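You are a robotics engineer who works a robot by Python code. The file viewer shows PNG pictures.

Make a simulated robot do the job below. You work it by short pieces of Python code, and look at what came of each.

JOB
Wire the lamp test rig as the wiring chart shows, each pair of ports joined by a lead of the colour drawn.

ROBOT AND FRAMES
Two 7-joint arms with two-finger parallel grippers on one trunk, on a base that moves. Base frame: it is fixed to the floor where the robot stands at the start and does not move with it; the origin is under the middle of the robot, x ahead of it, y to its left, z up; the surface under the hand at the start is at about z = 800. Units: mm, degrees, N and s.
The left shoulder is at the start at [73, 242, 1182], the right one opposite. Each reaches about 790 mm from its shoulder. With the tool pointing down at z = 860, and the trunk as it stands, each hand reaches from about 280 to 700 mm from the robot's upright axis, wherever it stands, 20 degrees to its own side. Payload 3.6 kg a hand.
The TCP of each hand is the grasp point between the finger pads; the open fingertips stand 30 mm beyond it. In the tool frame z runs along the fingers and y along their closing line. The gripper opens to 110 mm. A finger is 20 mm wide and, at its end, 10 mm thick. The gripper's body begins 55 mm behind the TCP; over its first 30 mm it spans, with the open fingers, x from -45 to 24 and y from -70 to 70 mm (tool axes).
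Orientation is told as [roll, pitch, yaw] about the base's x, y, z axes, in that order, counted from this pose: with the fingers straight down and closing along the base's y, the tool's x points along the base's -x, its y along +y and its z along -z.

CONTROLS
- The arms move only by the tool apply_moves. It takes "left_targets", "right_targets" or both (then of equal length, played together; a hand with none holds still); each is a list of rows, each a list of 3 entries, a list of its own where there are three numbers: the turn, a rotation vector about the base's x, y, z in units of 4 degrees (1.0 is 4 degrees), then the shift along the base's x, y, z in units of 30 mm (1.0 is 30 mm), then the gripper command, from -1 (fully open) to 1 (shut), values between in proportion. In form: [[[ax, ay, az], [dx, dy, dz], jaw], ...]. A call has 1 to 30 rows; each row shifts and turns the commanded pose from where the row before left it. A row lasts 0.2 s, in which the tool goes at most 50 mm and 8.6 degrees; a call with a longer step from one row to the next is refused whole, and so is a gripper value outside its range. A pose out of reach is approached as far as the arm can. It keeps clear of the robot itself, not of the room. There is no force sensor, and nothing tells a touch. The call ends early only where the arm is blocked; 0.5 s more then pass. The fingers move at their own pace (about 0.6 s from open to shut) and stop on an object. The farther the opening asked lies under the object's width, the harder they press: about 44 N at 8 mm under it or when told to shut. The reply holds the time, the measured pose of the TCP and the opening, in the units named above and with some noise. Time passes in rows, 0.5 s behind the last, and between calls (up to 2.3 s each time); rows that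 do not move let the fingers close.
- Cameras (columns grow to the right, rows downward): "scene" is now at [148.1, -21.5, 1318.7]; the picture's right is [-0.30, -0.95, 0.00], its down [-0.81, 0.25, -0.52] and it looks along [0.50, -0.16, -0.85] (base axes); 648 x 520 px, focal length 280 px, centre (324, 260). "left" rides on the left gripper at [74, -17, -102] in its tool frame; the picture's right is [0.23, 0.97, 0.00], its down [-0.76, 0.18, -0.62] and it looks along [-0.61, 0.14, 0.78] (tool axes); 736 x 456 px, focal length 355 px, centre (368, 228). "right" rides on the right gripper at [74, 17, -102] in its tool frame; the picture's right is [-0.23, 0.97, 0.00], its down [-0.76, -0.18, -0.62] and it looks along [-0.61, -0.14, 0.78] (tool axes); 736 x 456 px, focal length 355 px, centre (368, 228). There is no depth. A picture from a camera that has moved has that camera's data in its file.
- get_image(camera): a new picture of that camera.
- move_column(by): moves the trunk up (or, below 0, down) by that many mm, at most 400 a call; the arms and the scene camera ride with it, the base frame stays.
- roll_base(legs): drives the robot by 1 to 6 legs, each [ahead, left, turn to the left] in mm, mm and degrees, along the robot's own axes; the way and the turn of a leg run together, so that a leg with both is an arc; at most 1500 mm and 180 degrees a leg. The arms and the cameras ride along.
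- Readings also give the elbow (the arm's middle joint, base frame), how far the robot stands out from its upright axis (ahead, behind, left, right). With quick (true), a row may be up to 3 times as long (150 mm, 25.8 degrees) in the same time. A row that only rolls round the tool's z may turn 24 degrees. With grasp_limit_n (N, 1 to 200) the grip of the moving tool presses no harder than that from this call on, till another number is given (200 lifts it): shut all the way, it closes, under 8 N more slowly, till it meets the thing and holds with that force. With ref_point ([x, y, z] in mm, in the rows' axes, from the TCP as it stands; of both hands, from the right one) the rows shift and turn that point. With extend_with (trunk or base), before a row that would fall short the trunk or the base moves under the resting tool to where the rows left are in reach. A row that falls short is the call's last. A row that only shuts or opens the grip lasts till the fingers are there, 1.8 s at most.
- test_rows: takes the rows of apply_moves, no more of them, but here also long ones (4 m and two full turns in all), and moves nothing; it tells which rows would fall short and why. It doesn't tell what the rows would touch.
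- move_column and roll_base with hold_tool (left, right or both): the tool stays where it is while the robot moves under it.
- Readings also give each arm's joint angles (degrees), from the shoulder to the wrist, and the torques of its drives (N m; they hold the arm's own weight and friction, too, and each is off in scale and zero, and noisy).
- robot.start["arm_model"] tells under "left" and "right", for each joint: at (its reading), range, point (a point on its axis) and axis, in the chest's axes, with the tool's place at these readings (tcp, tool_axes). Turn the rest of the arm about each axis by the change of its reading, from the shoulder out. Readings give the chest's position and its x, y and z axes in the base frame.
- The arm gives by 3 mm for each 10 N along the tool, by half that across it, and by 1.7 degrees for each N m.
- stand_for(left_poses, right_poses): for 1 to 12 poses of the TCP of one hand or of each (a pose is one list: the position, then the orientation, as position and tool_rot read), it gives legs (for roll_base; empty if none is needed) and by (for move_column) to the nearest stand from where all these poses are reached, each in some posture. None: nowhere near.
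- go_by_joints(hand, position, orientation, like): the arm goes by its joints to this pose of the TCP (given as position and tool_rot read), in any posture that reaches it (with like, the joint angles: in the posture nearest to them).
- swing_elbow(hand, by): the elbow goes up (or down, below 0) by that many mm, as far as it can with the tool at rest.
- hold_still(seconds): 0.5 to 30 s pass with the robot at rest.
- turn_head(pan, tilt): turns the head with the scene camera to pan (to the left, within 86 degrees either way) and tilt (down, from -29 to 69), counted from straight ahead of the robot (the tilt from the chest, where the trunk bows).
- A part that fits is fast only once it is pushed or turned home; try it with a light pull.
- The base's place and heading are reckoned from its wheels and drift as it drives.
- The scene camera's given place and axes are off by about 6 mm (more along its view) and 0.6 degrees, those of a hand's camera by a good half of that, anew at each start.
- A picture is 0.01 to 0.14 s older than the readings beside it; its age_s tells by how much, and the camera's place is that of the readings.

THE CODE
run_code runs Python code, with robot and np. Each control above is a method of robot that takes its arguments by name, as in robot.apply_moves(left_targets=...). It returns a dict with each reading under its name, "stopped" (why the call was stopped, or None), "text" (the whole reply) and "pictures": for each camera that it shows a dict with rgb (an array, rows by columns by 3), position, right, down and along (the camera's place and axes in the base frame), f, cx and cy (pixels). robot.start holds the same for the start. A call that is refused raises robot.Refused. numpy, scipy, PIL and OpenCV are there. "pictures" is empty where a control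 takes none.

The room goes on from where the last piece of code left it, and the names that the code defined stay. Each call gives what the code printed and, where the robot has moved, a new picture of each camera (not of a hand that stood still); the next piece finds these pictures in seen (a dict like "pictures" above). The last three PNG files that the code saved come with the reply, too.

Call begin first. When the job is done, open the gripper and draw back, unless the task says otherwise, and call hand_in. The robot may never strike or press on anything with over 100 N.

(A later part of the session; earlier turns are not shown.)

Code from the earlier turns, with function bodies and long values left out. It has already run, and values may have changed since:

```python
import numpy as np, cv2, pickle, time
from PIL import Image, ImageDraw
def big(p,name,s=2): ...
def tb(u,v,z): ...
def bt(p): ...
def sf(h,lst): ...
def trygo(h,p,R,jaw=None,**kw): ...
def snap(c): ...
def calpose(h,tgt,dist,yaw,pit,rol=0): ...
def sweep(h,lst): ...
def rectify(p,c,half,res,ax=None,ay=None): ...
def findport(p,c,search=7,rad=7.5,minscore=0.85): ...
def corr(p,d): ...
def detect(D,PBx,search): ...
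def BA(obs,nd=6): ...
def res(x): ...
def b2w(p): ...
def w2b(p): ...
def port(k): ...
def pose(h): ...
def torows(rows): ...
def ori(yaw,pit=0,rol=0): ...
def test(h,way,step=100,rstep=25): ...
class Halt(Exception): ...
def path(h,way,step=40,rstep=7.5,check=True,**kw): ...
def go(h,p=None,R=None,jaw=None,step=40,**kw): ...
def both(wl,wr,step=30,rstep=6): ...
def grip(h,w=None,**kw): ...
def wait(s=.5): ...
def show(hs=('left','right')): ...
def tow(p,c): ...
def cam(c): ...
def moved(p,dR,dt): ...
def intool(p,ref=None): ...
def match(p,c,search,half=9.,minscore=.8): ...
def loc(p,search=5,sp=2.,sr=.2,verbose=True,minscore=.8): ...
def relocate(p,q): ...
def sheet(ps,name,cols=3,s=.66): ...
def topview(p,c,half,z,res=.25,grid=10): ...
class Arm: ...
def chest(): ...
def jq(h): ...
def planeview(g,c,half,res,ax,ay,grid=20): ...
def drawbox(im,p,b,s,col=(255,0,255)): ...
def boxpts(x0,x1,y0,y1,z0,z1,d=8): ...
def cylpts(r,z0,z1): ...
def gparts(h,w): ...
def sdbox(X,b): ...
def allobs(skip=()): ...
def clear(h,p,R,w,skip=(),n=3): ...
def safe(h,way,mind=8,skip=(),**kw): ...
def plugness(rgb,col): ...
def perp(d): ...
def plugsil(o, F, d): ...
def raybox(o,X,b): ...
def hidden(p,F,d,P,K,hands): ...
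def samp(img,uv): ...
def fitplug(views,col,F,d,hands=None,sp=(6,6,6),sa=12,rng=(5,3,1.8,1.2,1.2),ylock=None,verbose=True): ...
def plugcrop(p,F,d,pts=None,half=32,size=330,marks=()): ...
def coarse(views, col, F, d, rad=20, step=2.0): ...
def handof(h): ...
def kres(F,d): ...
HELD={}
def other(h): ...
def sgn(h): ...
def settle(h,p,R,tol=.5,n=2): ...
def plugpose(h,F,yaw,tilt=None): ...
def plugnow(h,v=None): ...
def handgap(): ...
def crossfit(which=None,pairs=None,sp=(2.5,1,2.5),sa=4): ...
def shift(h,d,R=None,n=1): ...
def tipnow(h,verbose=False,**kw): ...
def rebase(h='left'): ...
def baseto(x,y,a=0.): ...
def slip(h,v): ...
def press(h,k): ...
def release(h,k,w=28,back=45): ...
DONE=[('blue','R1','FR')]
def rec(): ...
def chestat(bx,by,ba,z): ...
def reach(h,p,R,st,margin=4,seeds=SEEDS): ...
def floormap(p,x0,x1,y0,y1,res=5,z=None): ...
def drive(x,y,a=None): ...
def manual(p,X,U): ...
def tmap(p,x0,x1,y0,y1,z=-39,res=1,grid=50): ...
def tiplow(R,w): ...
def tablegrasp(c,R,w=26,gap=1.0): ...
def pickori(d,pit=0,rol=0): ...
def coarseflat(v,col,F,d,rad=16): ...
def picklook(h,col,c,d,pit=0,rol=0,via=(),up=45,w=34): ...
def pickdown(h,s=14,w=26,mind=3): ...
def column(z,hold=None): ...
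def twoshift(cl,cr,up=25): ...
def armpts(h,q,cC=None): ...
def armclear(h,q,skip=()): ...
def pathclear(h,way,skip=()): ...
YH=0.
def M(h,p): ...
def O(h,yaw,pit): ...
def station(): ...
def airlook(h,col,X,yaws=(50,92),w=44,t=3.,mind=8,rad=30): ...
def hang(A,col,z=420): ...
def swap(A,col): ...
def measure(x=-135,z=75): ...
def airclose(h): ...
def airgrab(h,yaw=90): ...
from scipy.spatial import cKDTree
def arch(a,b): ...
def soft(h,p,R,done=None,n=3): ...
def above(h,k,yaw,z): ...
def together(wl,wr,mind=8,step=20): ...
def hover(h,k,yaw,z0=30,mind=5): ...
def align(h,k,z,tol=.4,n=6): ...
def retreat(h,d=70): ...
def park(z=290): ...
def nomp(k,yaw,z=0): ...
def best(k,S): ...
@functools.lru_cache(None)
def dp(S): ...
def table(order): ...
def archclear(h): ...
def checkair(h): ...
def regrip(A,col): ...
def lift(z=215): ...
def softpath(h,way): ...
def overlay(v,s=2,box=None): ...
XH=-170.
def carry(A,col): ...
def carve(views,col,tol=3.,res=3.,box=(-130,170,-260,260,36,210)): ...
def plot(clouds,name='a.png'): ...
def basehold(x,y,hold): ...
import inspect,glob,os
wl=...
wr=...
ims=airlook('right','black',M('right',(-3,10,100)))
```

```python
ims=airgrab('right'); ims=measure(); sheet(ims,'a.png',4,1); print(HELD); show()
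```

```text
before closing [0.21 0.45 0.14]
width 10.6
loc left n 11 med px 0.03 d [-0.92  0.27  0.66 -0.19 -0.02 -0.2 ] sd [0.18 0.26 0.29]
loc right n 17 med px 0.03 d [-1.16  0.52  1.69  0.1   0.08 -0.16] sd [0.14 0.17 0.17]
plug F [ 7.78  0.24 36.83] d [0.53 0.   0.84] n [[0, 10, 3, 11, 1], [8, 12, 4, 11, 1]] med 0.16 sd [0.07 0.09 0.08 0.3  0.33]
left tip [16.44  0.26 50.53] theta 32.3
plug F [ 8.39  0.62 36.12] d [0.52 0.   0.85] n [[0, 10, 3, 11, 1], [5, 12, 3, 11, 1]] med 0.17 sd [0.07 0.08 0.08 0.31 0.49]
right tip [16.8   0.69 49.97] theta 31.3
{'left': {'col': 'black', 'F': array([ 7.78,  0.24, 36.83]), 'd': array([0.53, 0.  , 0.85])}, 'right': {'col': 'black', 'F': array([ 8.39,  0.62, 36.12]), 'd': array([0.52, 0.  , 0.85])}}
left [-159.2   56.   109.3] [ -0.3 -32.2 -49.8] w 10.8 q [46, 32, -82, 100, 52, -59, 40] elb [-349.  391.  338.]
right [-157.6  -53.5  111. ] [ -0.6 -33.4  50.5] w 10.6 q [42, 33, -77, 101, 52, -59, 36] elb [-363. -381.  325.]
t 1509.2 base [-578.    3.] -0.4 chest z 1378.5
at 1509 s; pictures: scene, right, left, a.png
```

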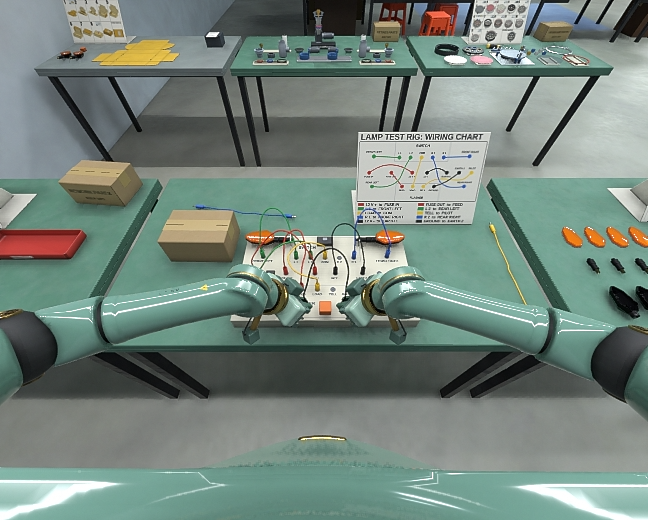

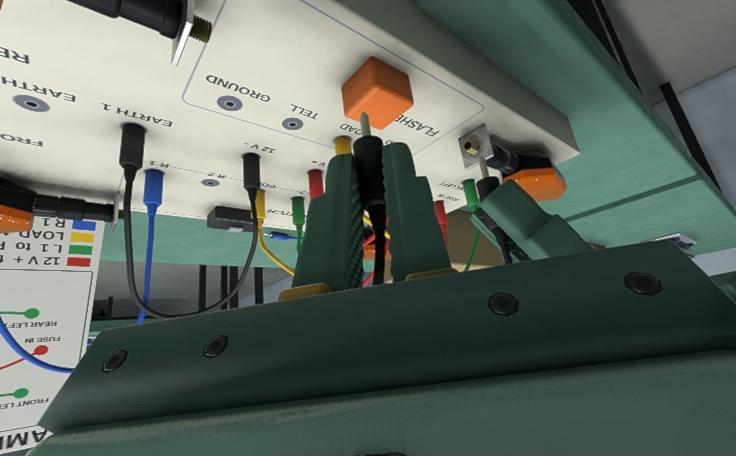

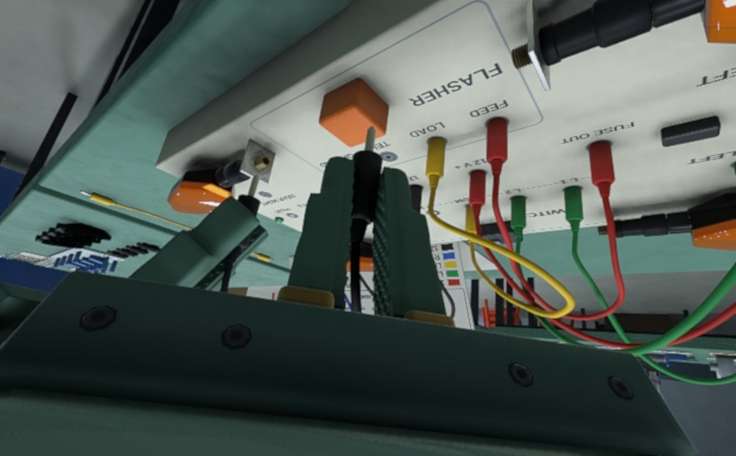

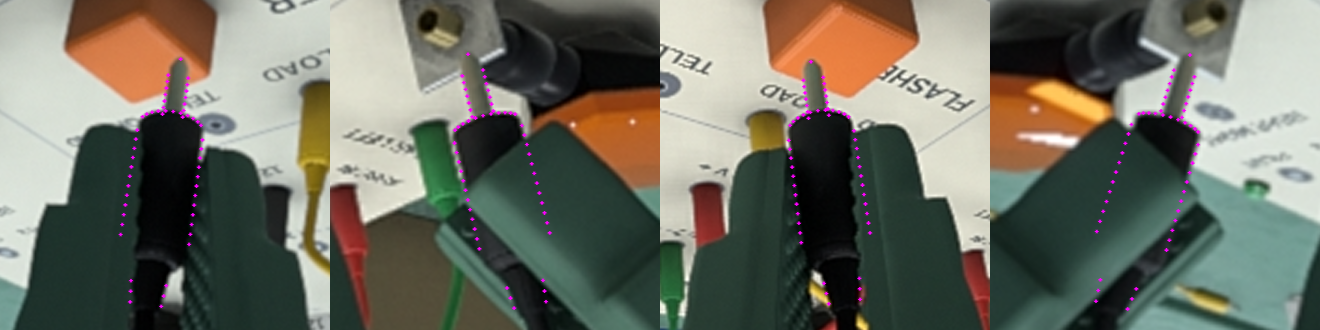

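```python
def gap2(pl,pr,wl=24,wr=24):
    X=[np.vstack(list(gparts(h,w).values()))@p[1].T+p[0] for h,p,w in(('left',pl,wl),('right',pr,wr))]
    return round(float(cKDTree(X[0]).query(X[1])[0].min()),1)
for y in(-20,-10,0,10): print('GND',y,clear('left',*above('left','GND',y,0),24,skip=('rig','table')),soft('left',*above('left','GND',y,0)))
for y in(45,60,75,90): print('E2',y,clear('right',*above('right','E2',y,0),24,skip=('rig','table')),soft('right',*above('right','E2',y,0)))
for a in(-20,-10,0,10):
    print(a,[(b,gap2(above('left','GND',a,0),above('right','E2',b,0)),gap2(above('left','GND',a,40),above('right','E2',b,0)),gap2(above('left','GND',a,0),above('right','E2',b,40))) for b in(45,60,75,90)])
for st in[(-530,-80,0,1330),(-530,-110,0,1330),(-560,-100,0,1330)]:
    print(st,reach('left',*above('left','GND',-10,0),st),reach('right',*above('right','E2',65,0),st))
```

```text
GND -20 [(23.3, 'finger', 'stemRR'), (29.1, 'body', 'stemRR'), (33.6, 'finger', 'plugVM')] [(26, 'body', 'COM-LOAD'), (39, 'finger', 'VM-E1'), (55, 'finger', 'COM-LOAD')]
GND -10 [(20.7, 'finger', 'stemRR'), (29.0, 'body', 'stemRR'), (31.6, 'finger', 'flasher')] [(31, 'body', 'COM-LOAD'), (41, 'finger', 'VM-E1'), (59, 'finger', 'COM-LOAD')]
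GND 0 [(21.1, 'finger', 'stemRR'), (29.0, 'body', 'stemRR'), (31.5, 'finger', 'flasher')] [(39, 'body', 'COM-LOAD'), (45, 'finger', 'VM-E1'), (60, 'finger', 'COM-LOAD')]
GND 10 [(24.9, 'finger', 'stemRR'), (29.0, 'body', 'stemRR'), (33.2, 'finger', 'flasher')] [(44, 'finger', 'VM-E1'), (48, 'body', 'COM-LOAD'), (60, 'finger', 'COM-LOAD')]
E2 45 [(20.0, 'finger', 'plugE1'), (23.3, 'cam', 'lampRR'), (25.3, 'body', 'lampRR')] [(27, 'finger', 'VM-E1'), (38, 'body', 'VM-E1'), (39, 'finger', 'R1-FR')]
E2 60 [(23.3, 'finger', 'plugE1'), (26.3, 'cam', 'lampRR'), (26.7, 'body', 'lampRR')] [(26, 'body', 'R1-FR'), (33, 'finger', 'VM-E1'), (40, 'finger', 'R1-FR')]
E2 75 [(28.4, 'finger', 'plugE1'), (31.9, 'body', 'lampRR'), (31.9, 'finger', 'plugFR')] [(12, 'body', 'R1-FR'), (37, 'finger', 'VM-E1'), (39, 'finger', 'R1-FR')]
E2 90 [(27.5, 'finger', 'plugFR'), (31.9, 'finger', 'plugE1'), (36.8, 'body', 'plugFR')] [(5, 'body', 'R1-FR'), (33, 'wrist', 'R1-FR'), (34, 'finger', 'R1-FR')]
-20 [(45, 44.7, 45.4, 52.0), (60, 51.6, 59.3, 64.2), (75, 62.0, 69.9, 72.7), (90, 64.4, 75.9, 73.8)]
-10 [(45, 34.1, 35.6, 42.9), (60, 41.0, 50.1, 54.6), (75, 53.1, 64.9, 64.6), (90, 63.3, 75.0, 69.7)]
0 [(45, 24.0, 27.3, 33.6), (60, 31.3, 42.8, 44.5), (75, 44.6, 57.9, 54.6), (90, 60.1, 72.2, 64.4)]
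10 [(45, 15.0, 21.3, 24.1), (60, 23.9, 36.1, 34.1), (75, 38.8, 50.6, 44.5), (90, 54.5, 64.5, 55.0)]
(-530, -80, 0, 1330) [ 54.19  15.15 -93.89  85.68  41.24 -76.62 100.25] [ 51.3   24.35 -73.14  67.31  85.84 -53.28 -17.16]
(-530, -110, 0, 1330) [ 53.26  20.26 -92.58  89.42  40.27 -75.49  98.34] [ 51.93  20.44 -74.09  65.54  83.32 -53.17 -13.96]
(-560, -100, 0, 1330) [ 55.08  16.51 -91.78  81.53  42.12 -71.31  93.62] [ 53.62  16.48 -71.08  54.65  89.24 -54.47 -23.69]
at 1509 s; pictures: none, as the robot has not moved
```

```python
lift(130); column(1330,'both'); baseto(-540,-95); rebase('left'); show()
wl=[plugpose('left',[-110,-55,115],-25),above('left','GND',-10,70)]
wr=[plugpose('right',[-80,-160,115],55),above('right','E2',60,70)]
print([gap2(a,b) for a,b in zip(wl,wr)],softpath('left',wl),softpath('right',wr))
together(wl,wr); show()
```

```text
loc left n 21 med px 0.03 d [-1.69  1.12 -0.75 -0.    0.05 -0.  ] sd [0.26 0.19 0.22]
left [-119.7  -30.9  167.5] [ -0.2 -32.2 -49.8] w 10.8 q [56, 38, -78, 116, 66, -74, 49] elb [-284.  319.  333.]
right [-117.1 -167.8  165.7] [ -0.2 -31.2  50. ] w 10.6 q [54, 38, -75, 115, 68, -76, 45] elb [-296. -506.  327.]
t 1513.3 base [-536.  -90.] -0.3 chest z 1332.4
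[49.0, 41.0] (42, 'finger', 'VM-E1') (25, 'finger', 'VM-E1')
left [-70.  -64.8 105.5] [ -0.2 -32.1  -9.9] w 10.8 q [48, 19, -76, 97, 46, -92, 92] elb [-280.  223.  274.]
right [  -4.8 -171.7  106.1] [ -0.5 -31.4  60.3] w 10.6 q [56, 27, -73, 78, 82, -61, 1] elb [-265. -452.  322.]
t 1517.1 base [-536.  -90.] -0.3 chest z 1332.5
at 1517 s; pictures: scene, right, left
```

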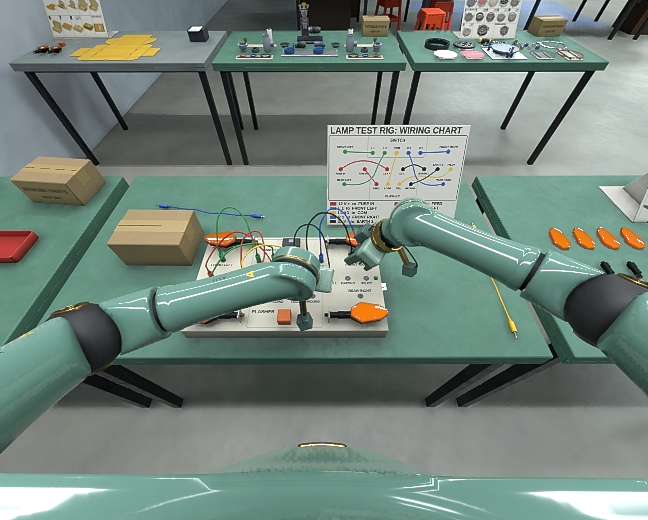

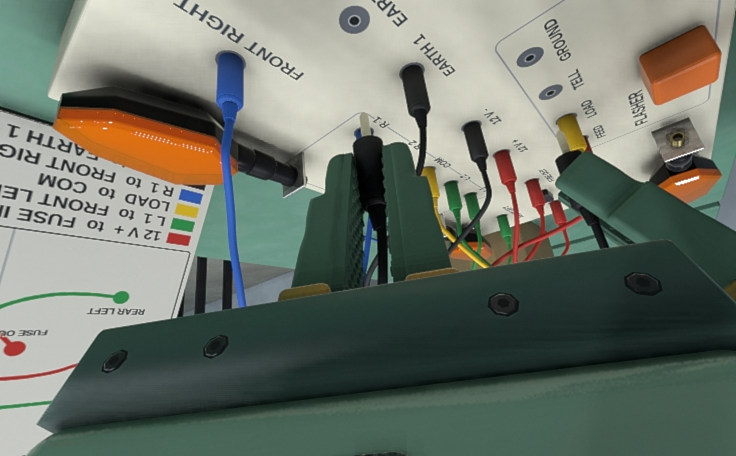

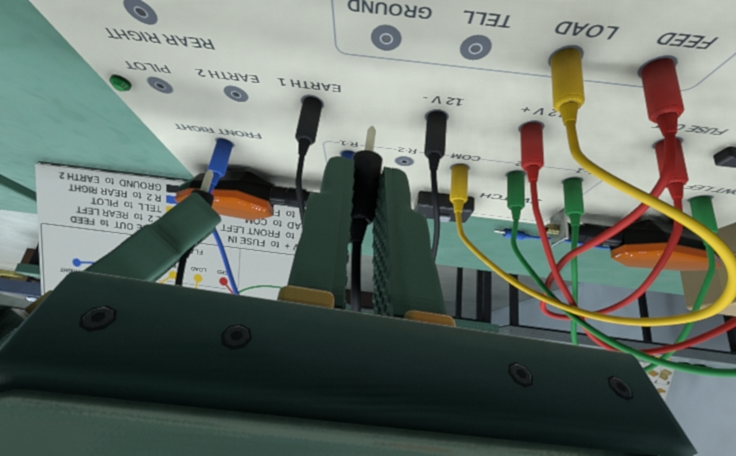

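```python
ims=hover('right','E2',60)+hover('left','GND',-10); sheet(ims,'a.png',2,1); print(handgap())
```

```text
clear at seat [(22.7, 'finger', 'plugE1'), (26.3, 'cam', 'lampRR'), (26.7, 'body', 'lampRR')] [(26, 'body', 'R1-FR'), (33, 'finger', 'VM-E1'), (40, 'finger', 'R1-FR')]
 align E2 tries 4 err [ 0.31 -0.08 -0.26] tilt [-0.31  0.12] n 17 sd [0.09 0.06 0.07]
clear at seat [(18.7, 'finger', 'stemRR'), (29.0, 'body', 'stemRR'), (30.5, 'finger', 'flasher')] [(31, 'body', 'COM-LOAD'), (41, 'finger', 'VM-E1'), (59, 'finger', 'COM-LOAD')]
 align GND tries 6 err [0.39 0.68 0.24] tilt [0.42 0.05] n 18 sd [0.07 0.06 0.06]
41.70534776332356
at 1529 s; pictures: scene, right, left, a.png
```

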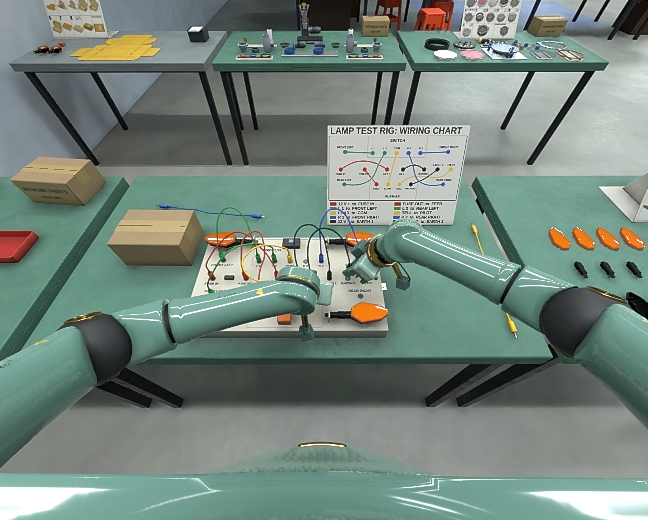

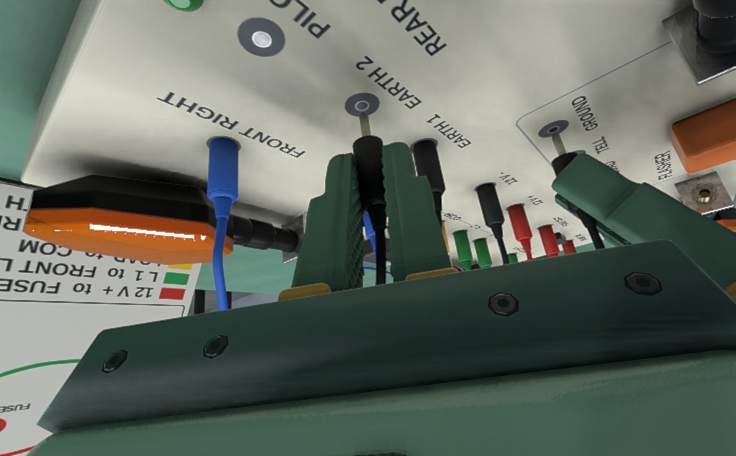

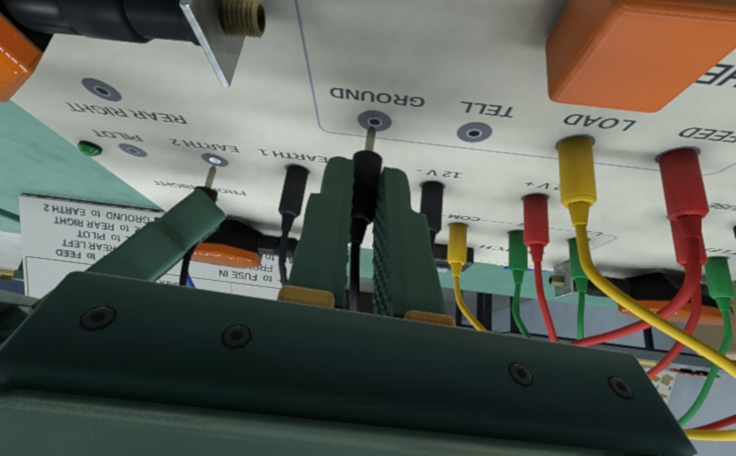

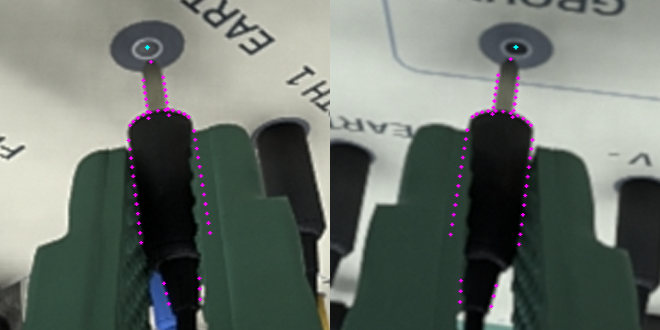

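```python
align('right','E2',2.5); ims=press('right','E2'); sheet(ims,'a.png',4,1)
align('left','GND',2.5); ims+=press('left','GND'); sheet(ims,'a.png',3,2)
```

```text
align E2 tries 6 err [ 1.2  -0.13  0.11] tilt [-0.31  0.13] n 14 sd [0.09 0.06 0.08]
  cmd -3.2 tip [ 0.74 -0.02 -2.38] n 13
  cmd -9.2 tip [ 0.2   0.28 -7.4 ] n 13
  cmd -21.5 tip [  0.23   0.32 -16.2 ] n 14
  cmd -23.5 tip [  0.25   0.35 -16.2 ] n 14
  cmd -15.2 tip [  0.18   0.28 -16.17] n 14
  cmd -20.2 tip [  0.23   0.32 -16.18] n 14
 align GND tries 6 err [ 0.08 -0.34 -0.7 ] tilt [0.43 0.04] n 16 sd [0.08 0.06 0.06]
  cmd -3.2 tip [-0.01 -0.15 -2.4 ] n 14
  cmd -9.2 tip [-0.37  0.08 -7.88] n 12
  cmd -21.5 tip [ -0.18   0.05 -15.72] n 11
  cmd -23.5 tip [ -0.15   0.06 -15.74] n 11
  cmd -14.7 tip [ -0.23   0.04 -15.69] n 11
  cmd -19.7 tip [ -0.19   0.06 -15.7 ] n 11
at 1554 s; pictures: scene, right, left, a.png
```

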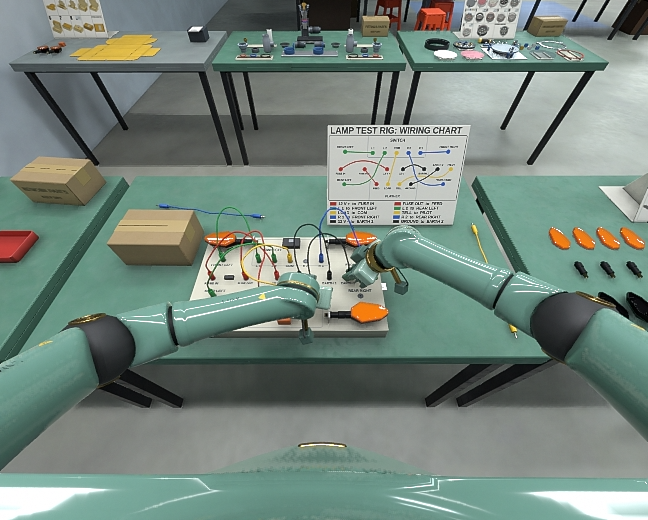

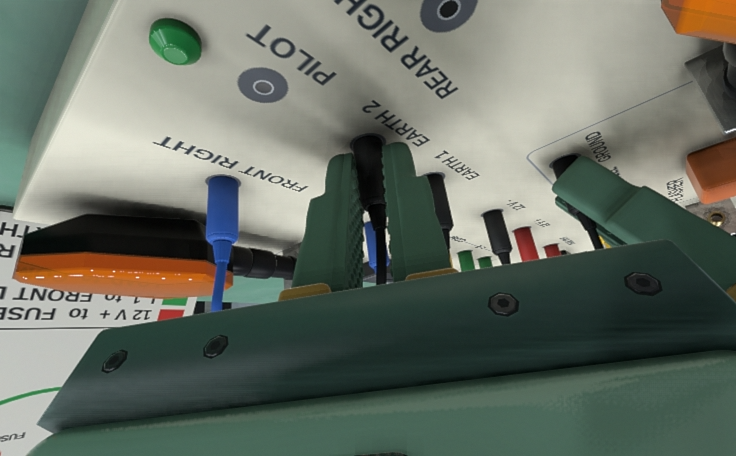

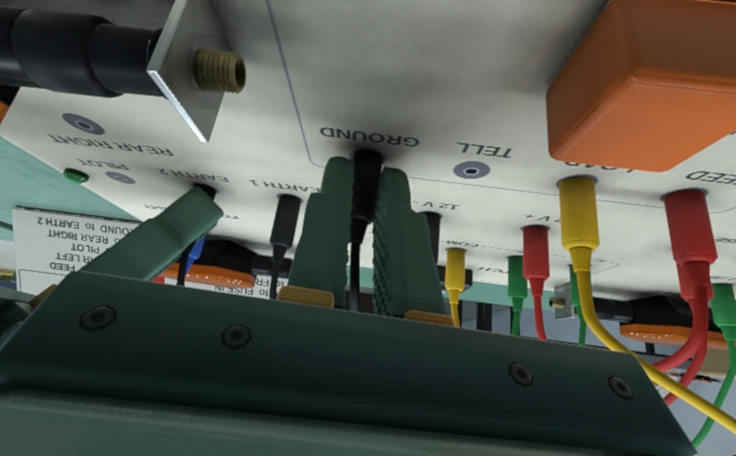

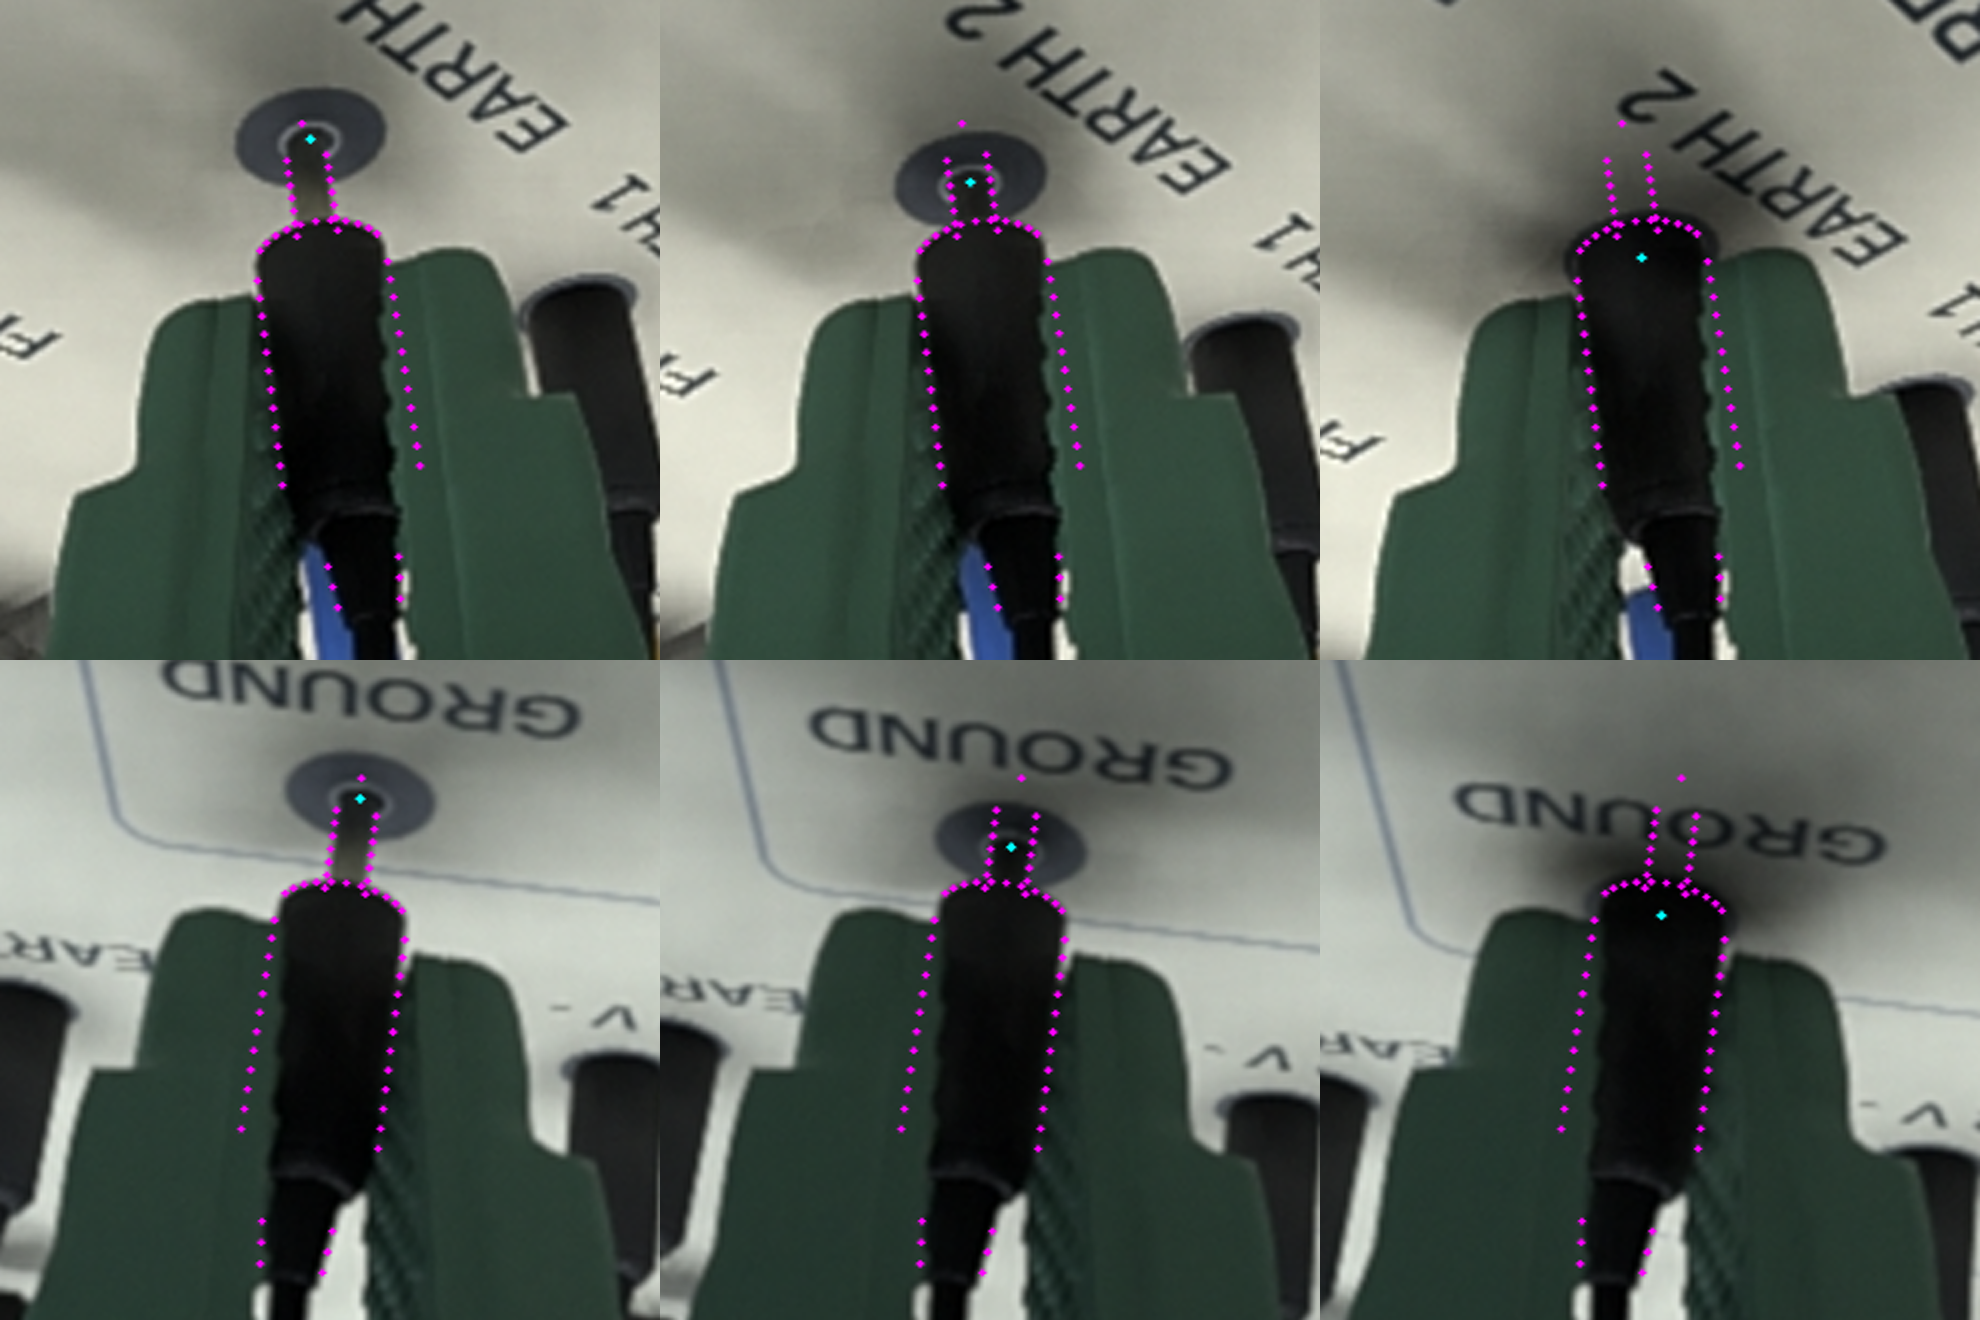

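```python
ims=release('right','E2',w=24); retreat('right',80)
ims+=release('left','GND',w=24); retreat('left',80); DONE.append(('black','GND','E2'))
sheet(ims,'a.png',2,1); show()
```

```text
plug F [   0.11 -160.13   -1.1 ] d [-0. -0. -1.] n [[21, 4, 6, 3, 1], [24, 0, 6, 11, 0]] med 0.15 sd [0.15 0.2  0.22 0.56 0.42]
plug F [-54.98 -65.89  -1.4 ] d [-0.15  0.01 -0.99] n [[24, 2, 6, 10, 0], [23, 4, 6, 11, 0]] med 0.19 sd [0.19 0.06 0.27 0.26 2.43]
left [-136.2  -50.8  141.8] [ -0.2 -32.4 -10. ] w 23.8 q [43, 24, -74, 116, 50, -109, 103] elb [-301.  244.  264.]
right [ -37.4 -225.3  140.6] [  0.2 -31.3  59.8] w 23.9 q [56, 40, -72, 93, 86, -64, 5] elb [-292. -510.  341.]
t 1560.5 base [-536.  -90.] -0.3 chest z 1332.6
at 1560 s; pictures: scene, right, left, a.png
```

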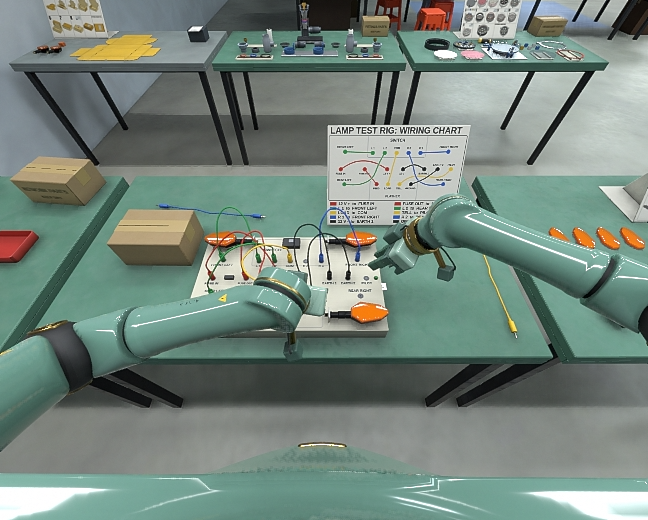

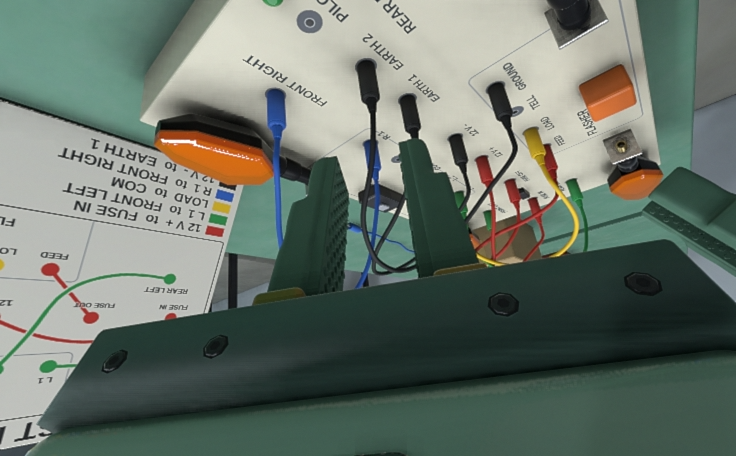

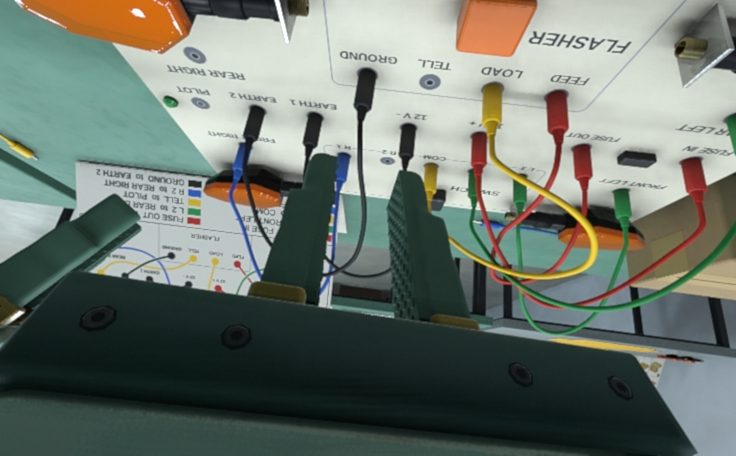

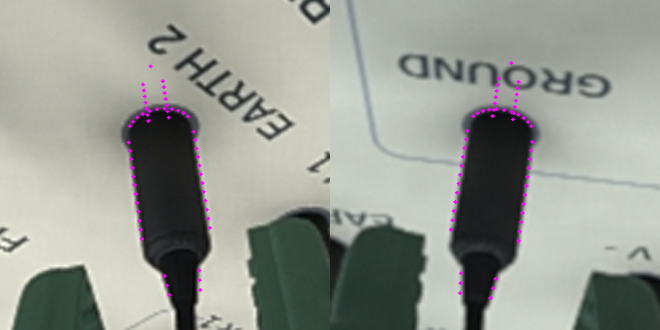

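```python
safe('left',[([-190,-20,300],ori(-30,-20))],step=25)
safe('right',[([-80,-290,300],ori(60,-20))],step=25)
column(1400)
safe('left',[([-190,150,330],ori(-50,-15))],step=25)
V=[]
safe('right',[([-10,-140,330],ori(80,15))],step=25); wait(); V.append(loc(cam('right'),search=8))
safe('right',[([40,-40,330],ori(90,25))],step=25); wait(); V.append(loc(cam('right'),search=8))
for v,n in zip(V,'ab'): big(v,n+'.png',1.6)
show()
```

```text
loc right n 28 med px 0.03 d [ 0.58 -1.27  0.59 -0.05 -0.01 -0.1 ] sd [0.6  0.68 0.36]
Traceback (most recent call last):
  File "code125", line 7, in <module>
    safe('right',[([40,-40,330],ori(90,25))],step=25); wait(); V.append(loc(cam('right'),search=8))
    ~~~~^^^^^^^^^^^^^^^^^^^^^^^^^^^^^^^^^^^^^^^^^^^^^
Halt: right hand would fall short: row 1, 2 (row 1: joint 2 at its end (1 is at the shoulder); short by 14.0 mm and 2.0 degrees; no clear posture reaches the last pose from here; it does with the base 71.0 mm ahead and 71.0 to the left and the trunk moved by -150.0; with extend_with the robot looks for a place from which the rows are in reach)
at 1571 s; pictures: scene, right, left
```

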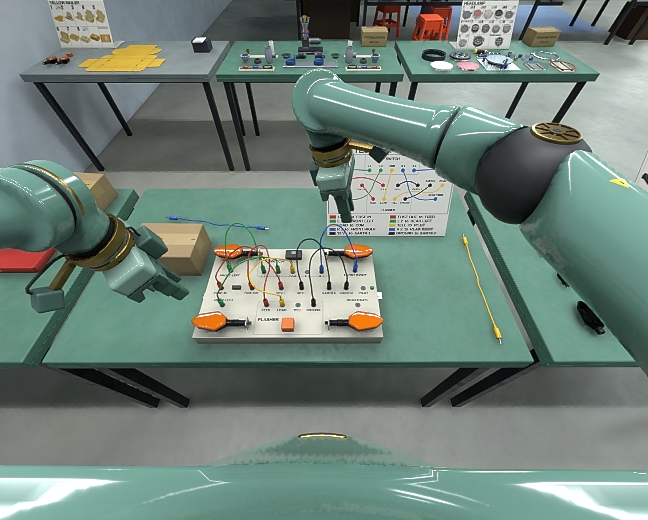

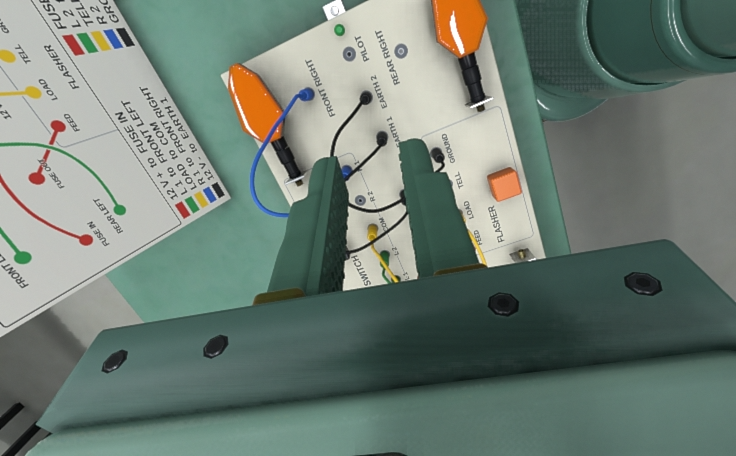

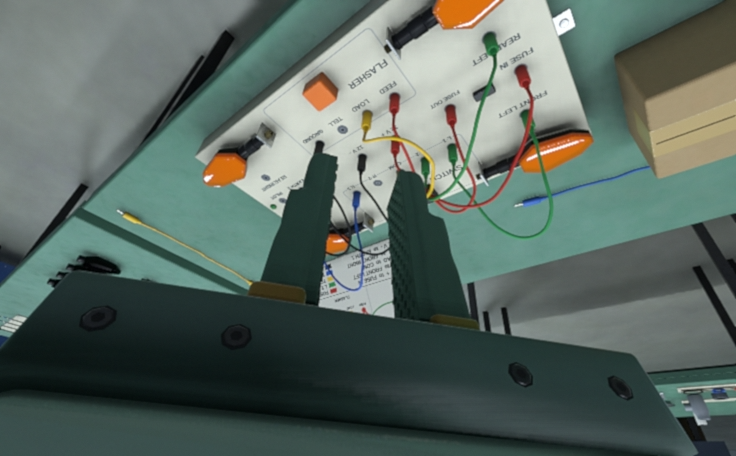

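```python
V=[]
grip('right',110); safe('right',[([0,-60,300],ori(85,5))],step=25); wait(); V.append(loc(cam('right'),search=8))
safe('right',[([30,-200,270],ori(90,-25))],step=25); wait(); V.append(loc(cam('right'),search=8))
grip('left',110); safe('left',[([-90,0,290],ori(-20,-15))],step=25); wait(); V.append(loc(cam('left'),search=8))
for v,n in zip(V,'abc'): big(v,n+'.png',2)
print(handgap()); show()
```

```text
loc right n 27 med px 0.06 d [ 0.06  0.08  1.49 -0.05 -0.   -0.14] sd [0.58 0.42 0.38]
loc right n 13 med px 0.04 d [ 1.08 -2.6   0.33  0.23 -0.05 -0.04] sd [0.55 0.47 0.63]
loc left n 25 med px 0.07 d [ 1.46 -0.38  0.52  0.03  0.11 -0.24] sd [0.6  0.4  0.23]
128.12585483909683
left [-88.8  -2.9 289.5] [ -0.2 -14.8 -19.9] w 109.4 q [82, 31, -93, 106, 94, -91, 85] elb [-232.  284.  506.]
right [  31.2 -202.9  269.5] [ -0.1 -24.9  89.9] w 109.8 q [70, 20, -68, 56, 114, -92, -33] elb [-229. -417.  453.]
t 1579.9 base [-536.  -90.] -0.3 chest z 1402.9
at 1580 s; pictures: scene, right, left, a.png, b.png, c.png
```

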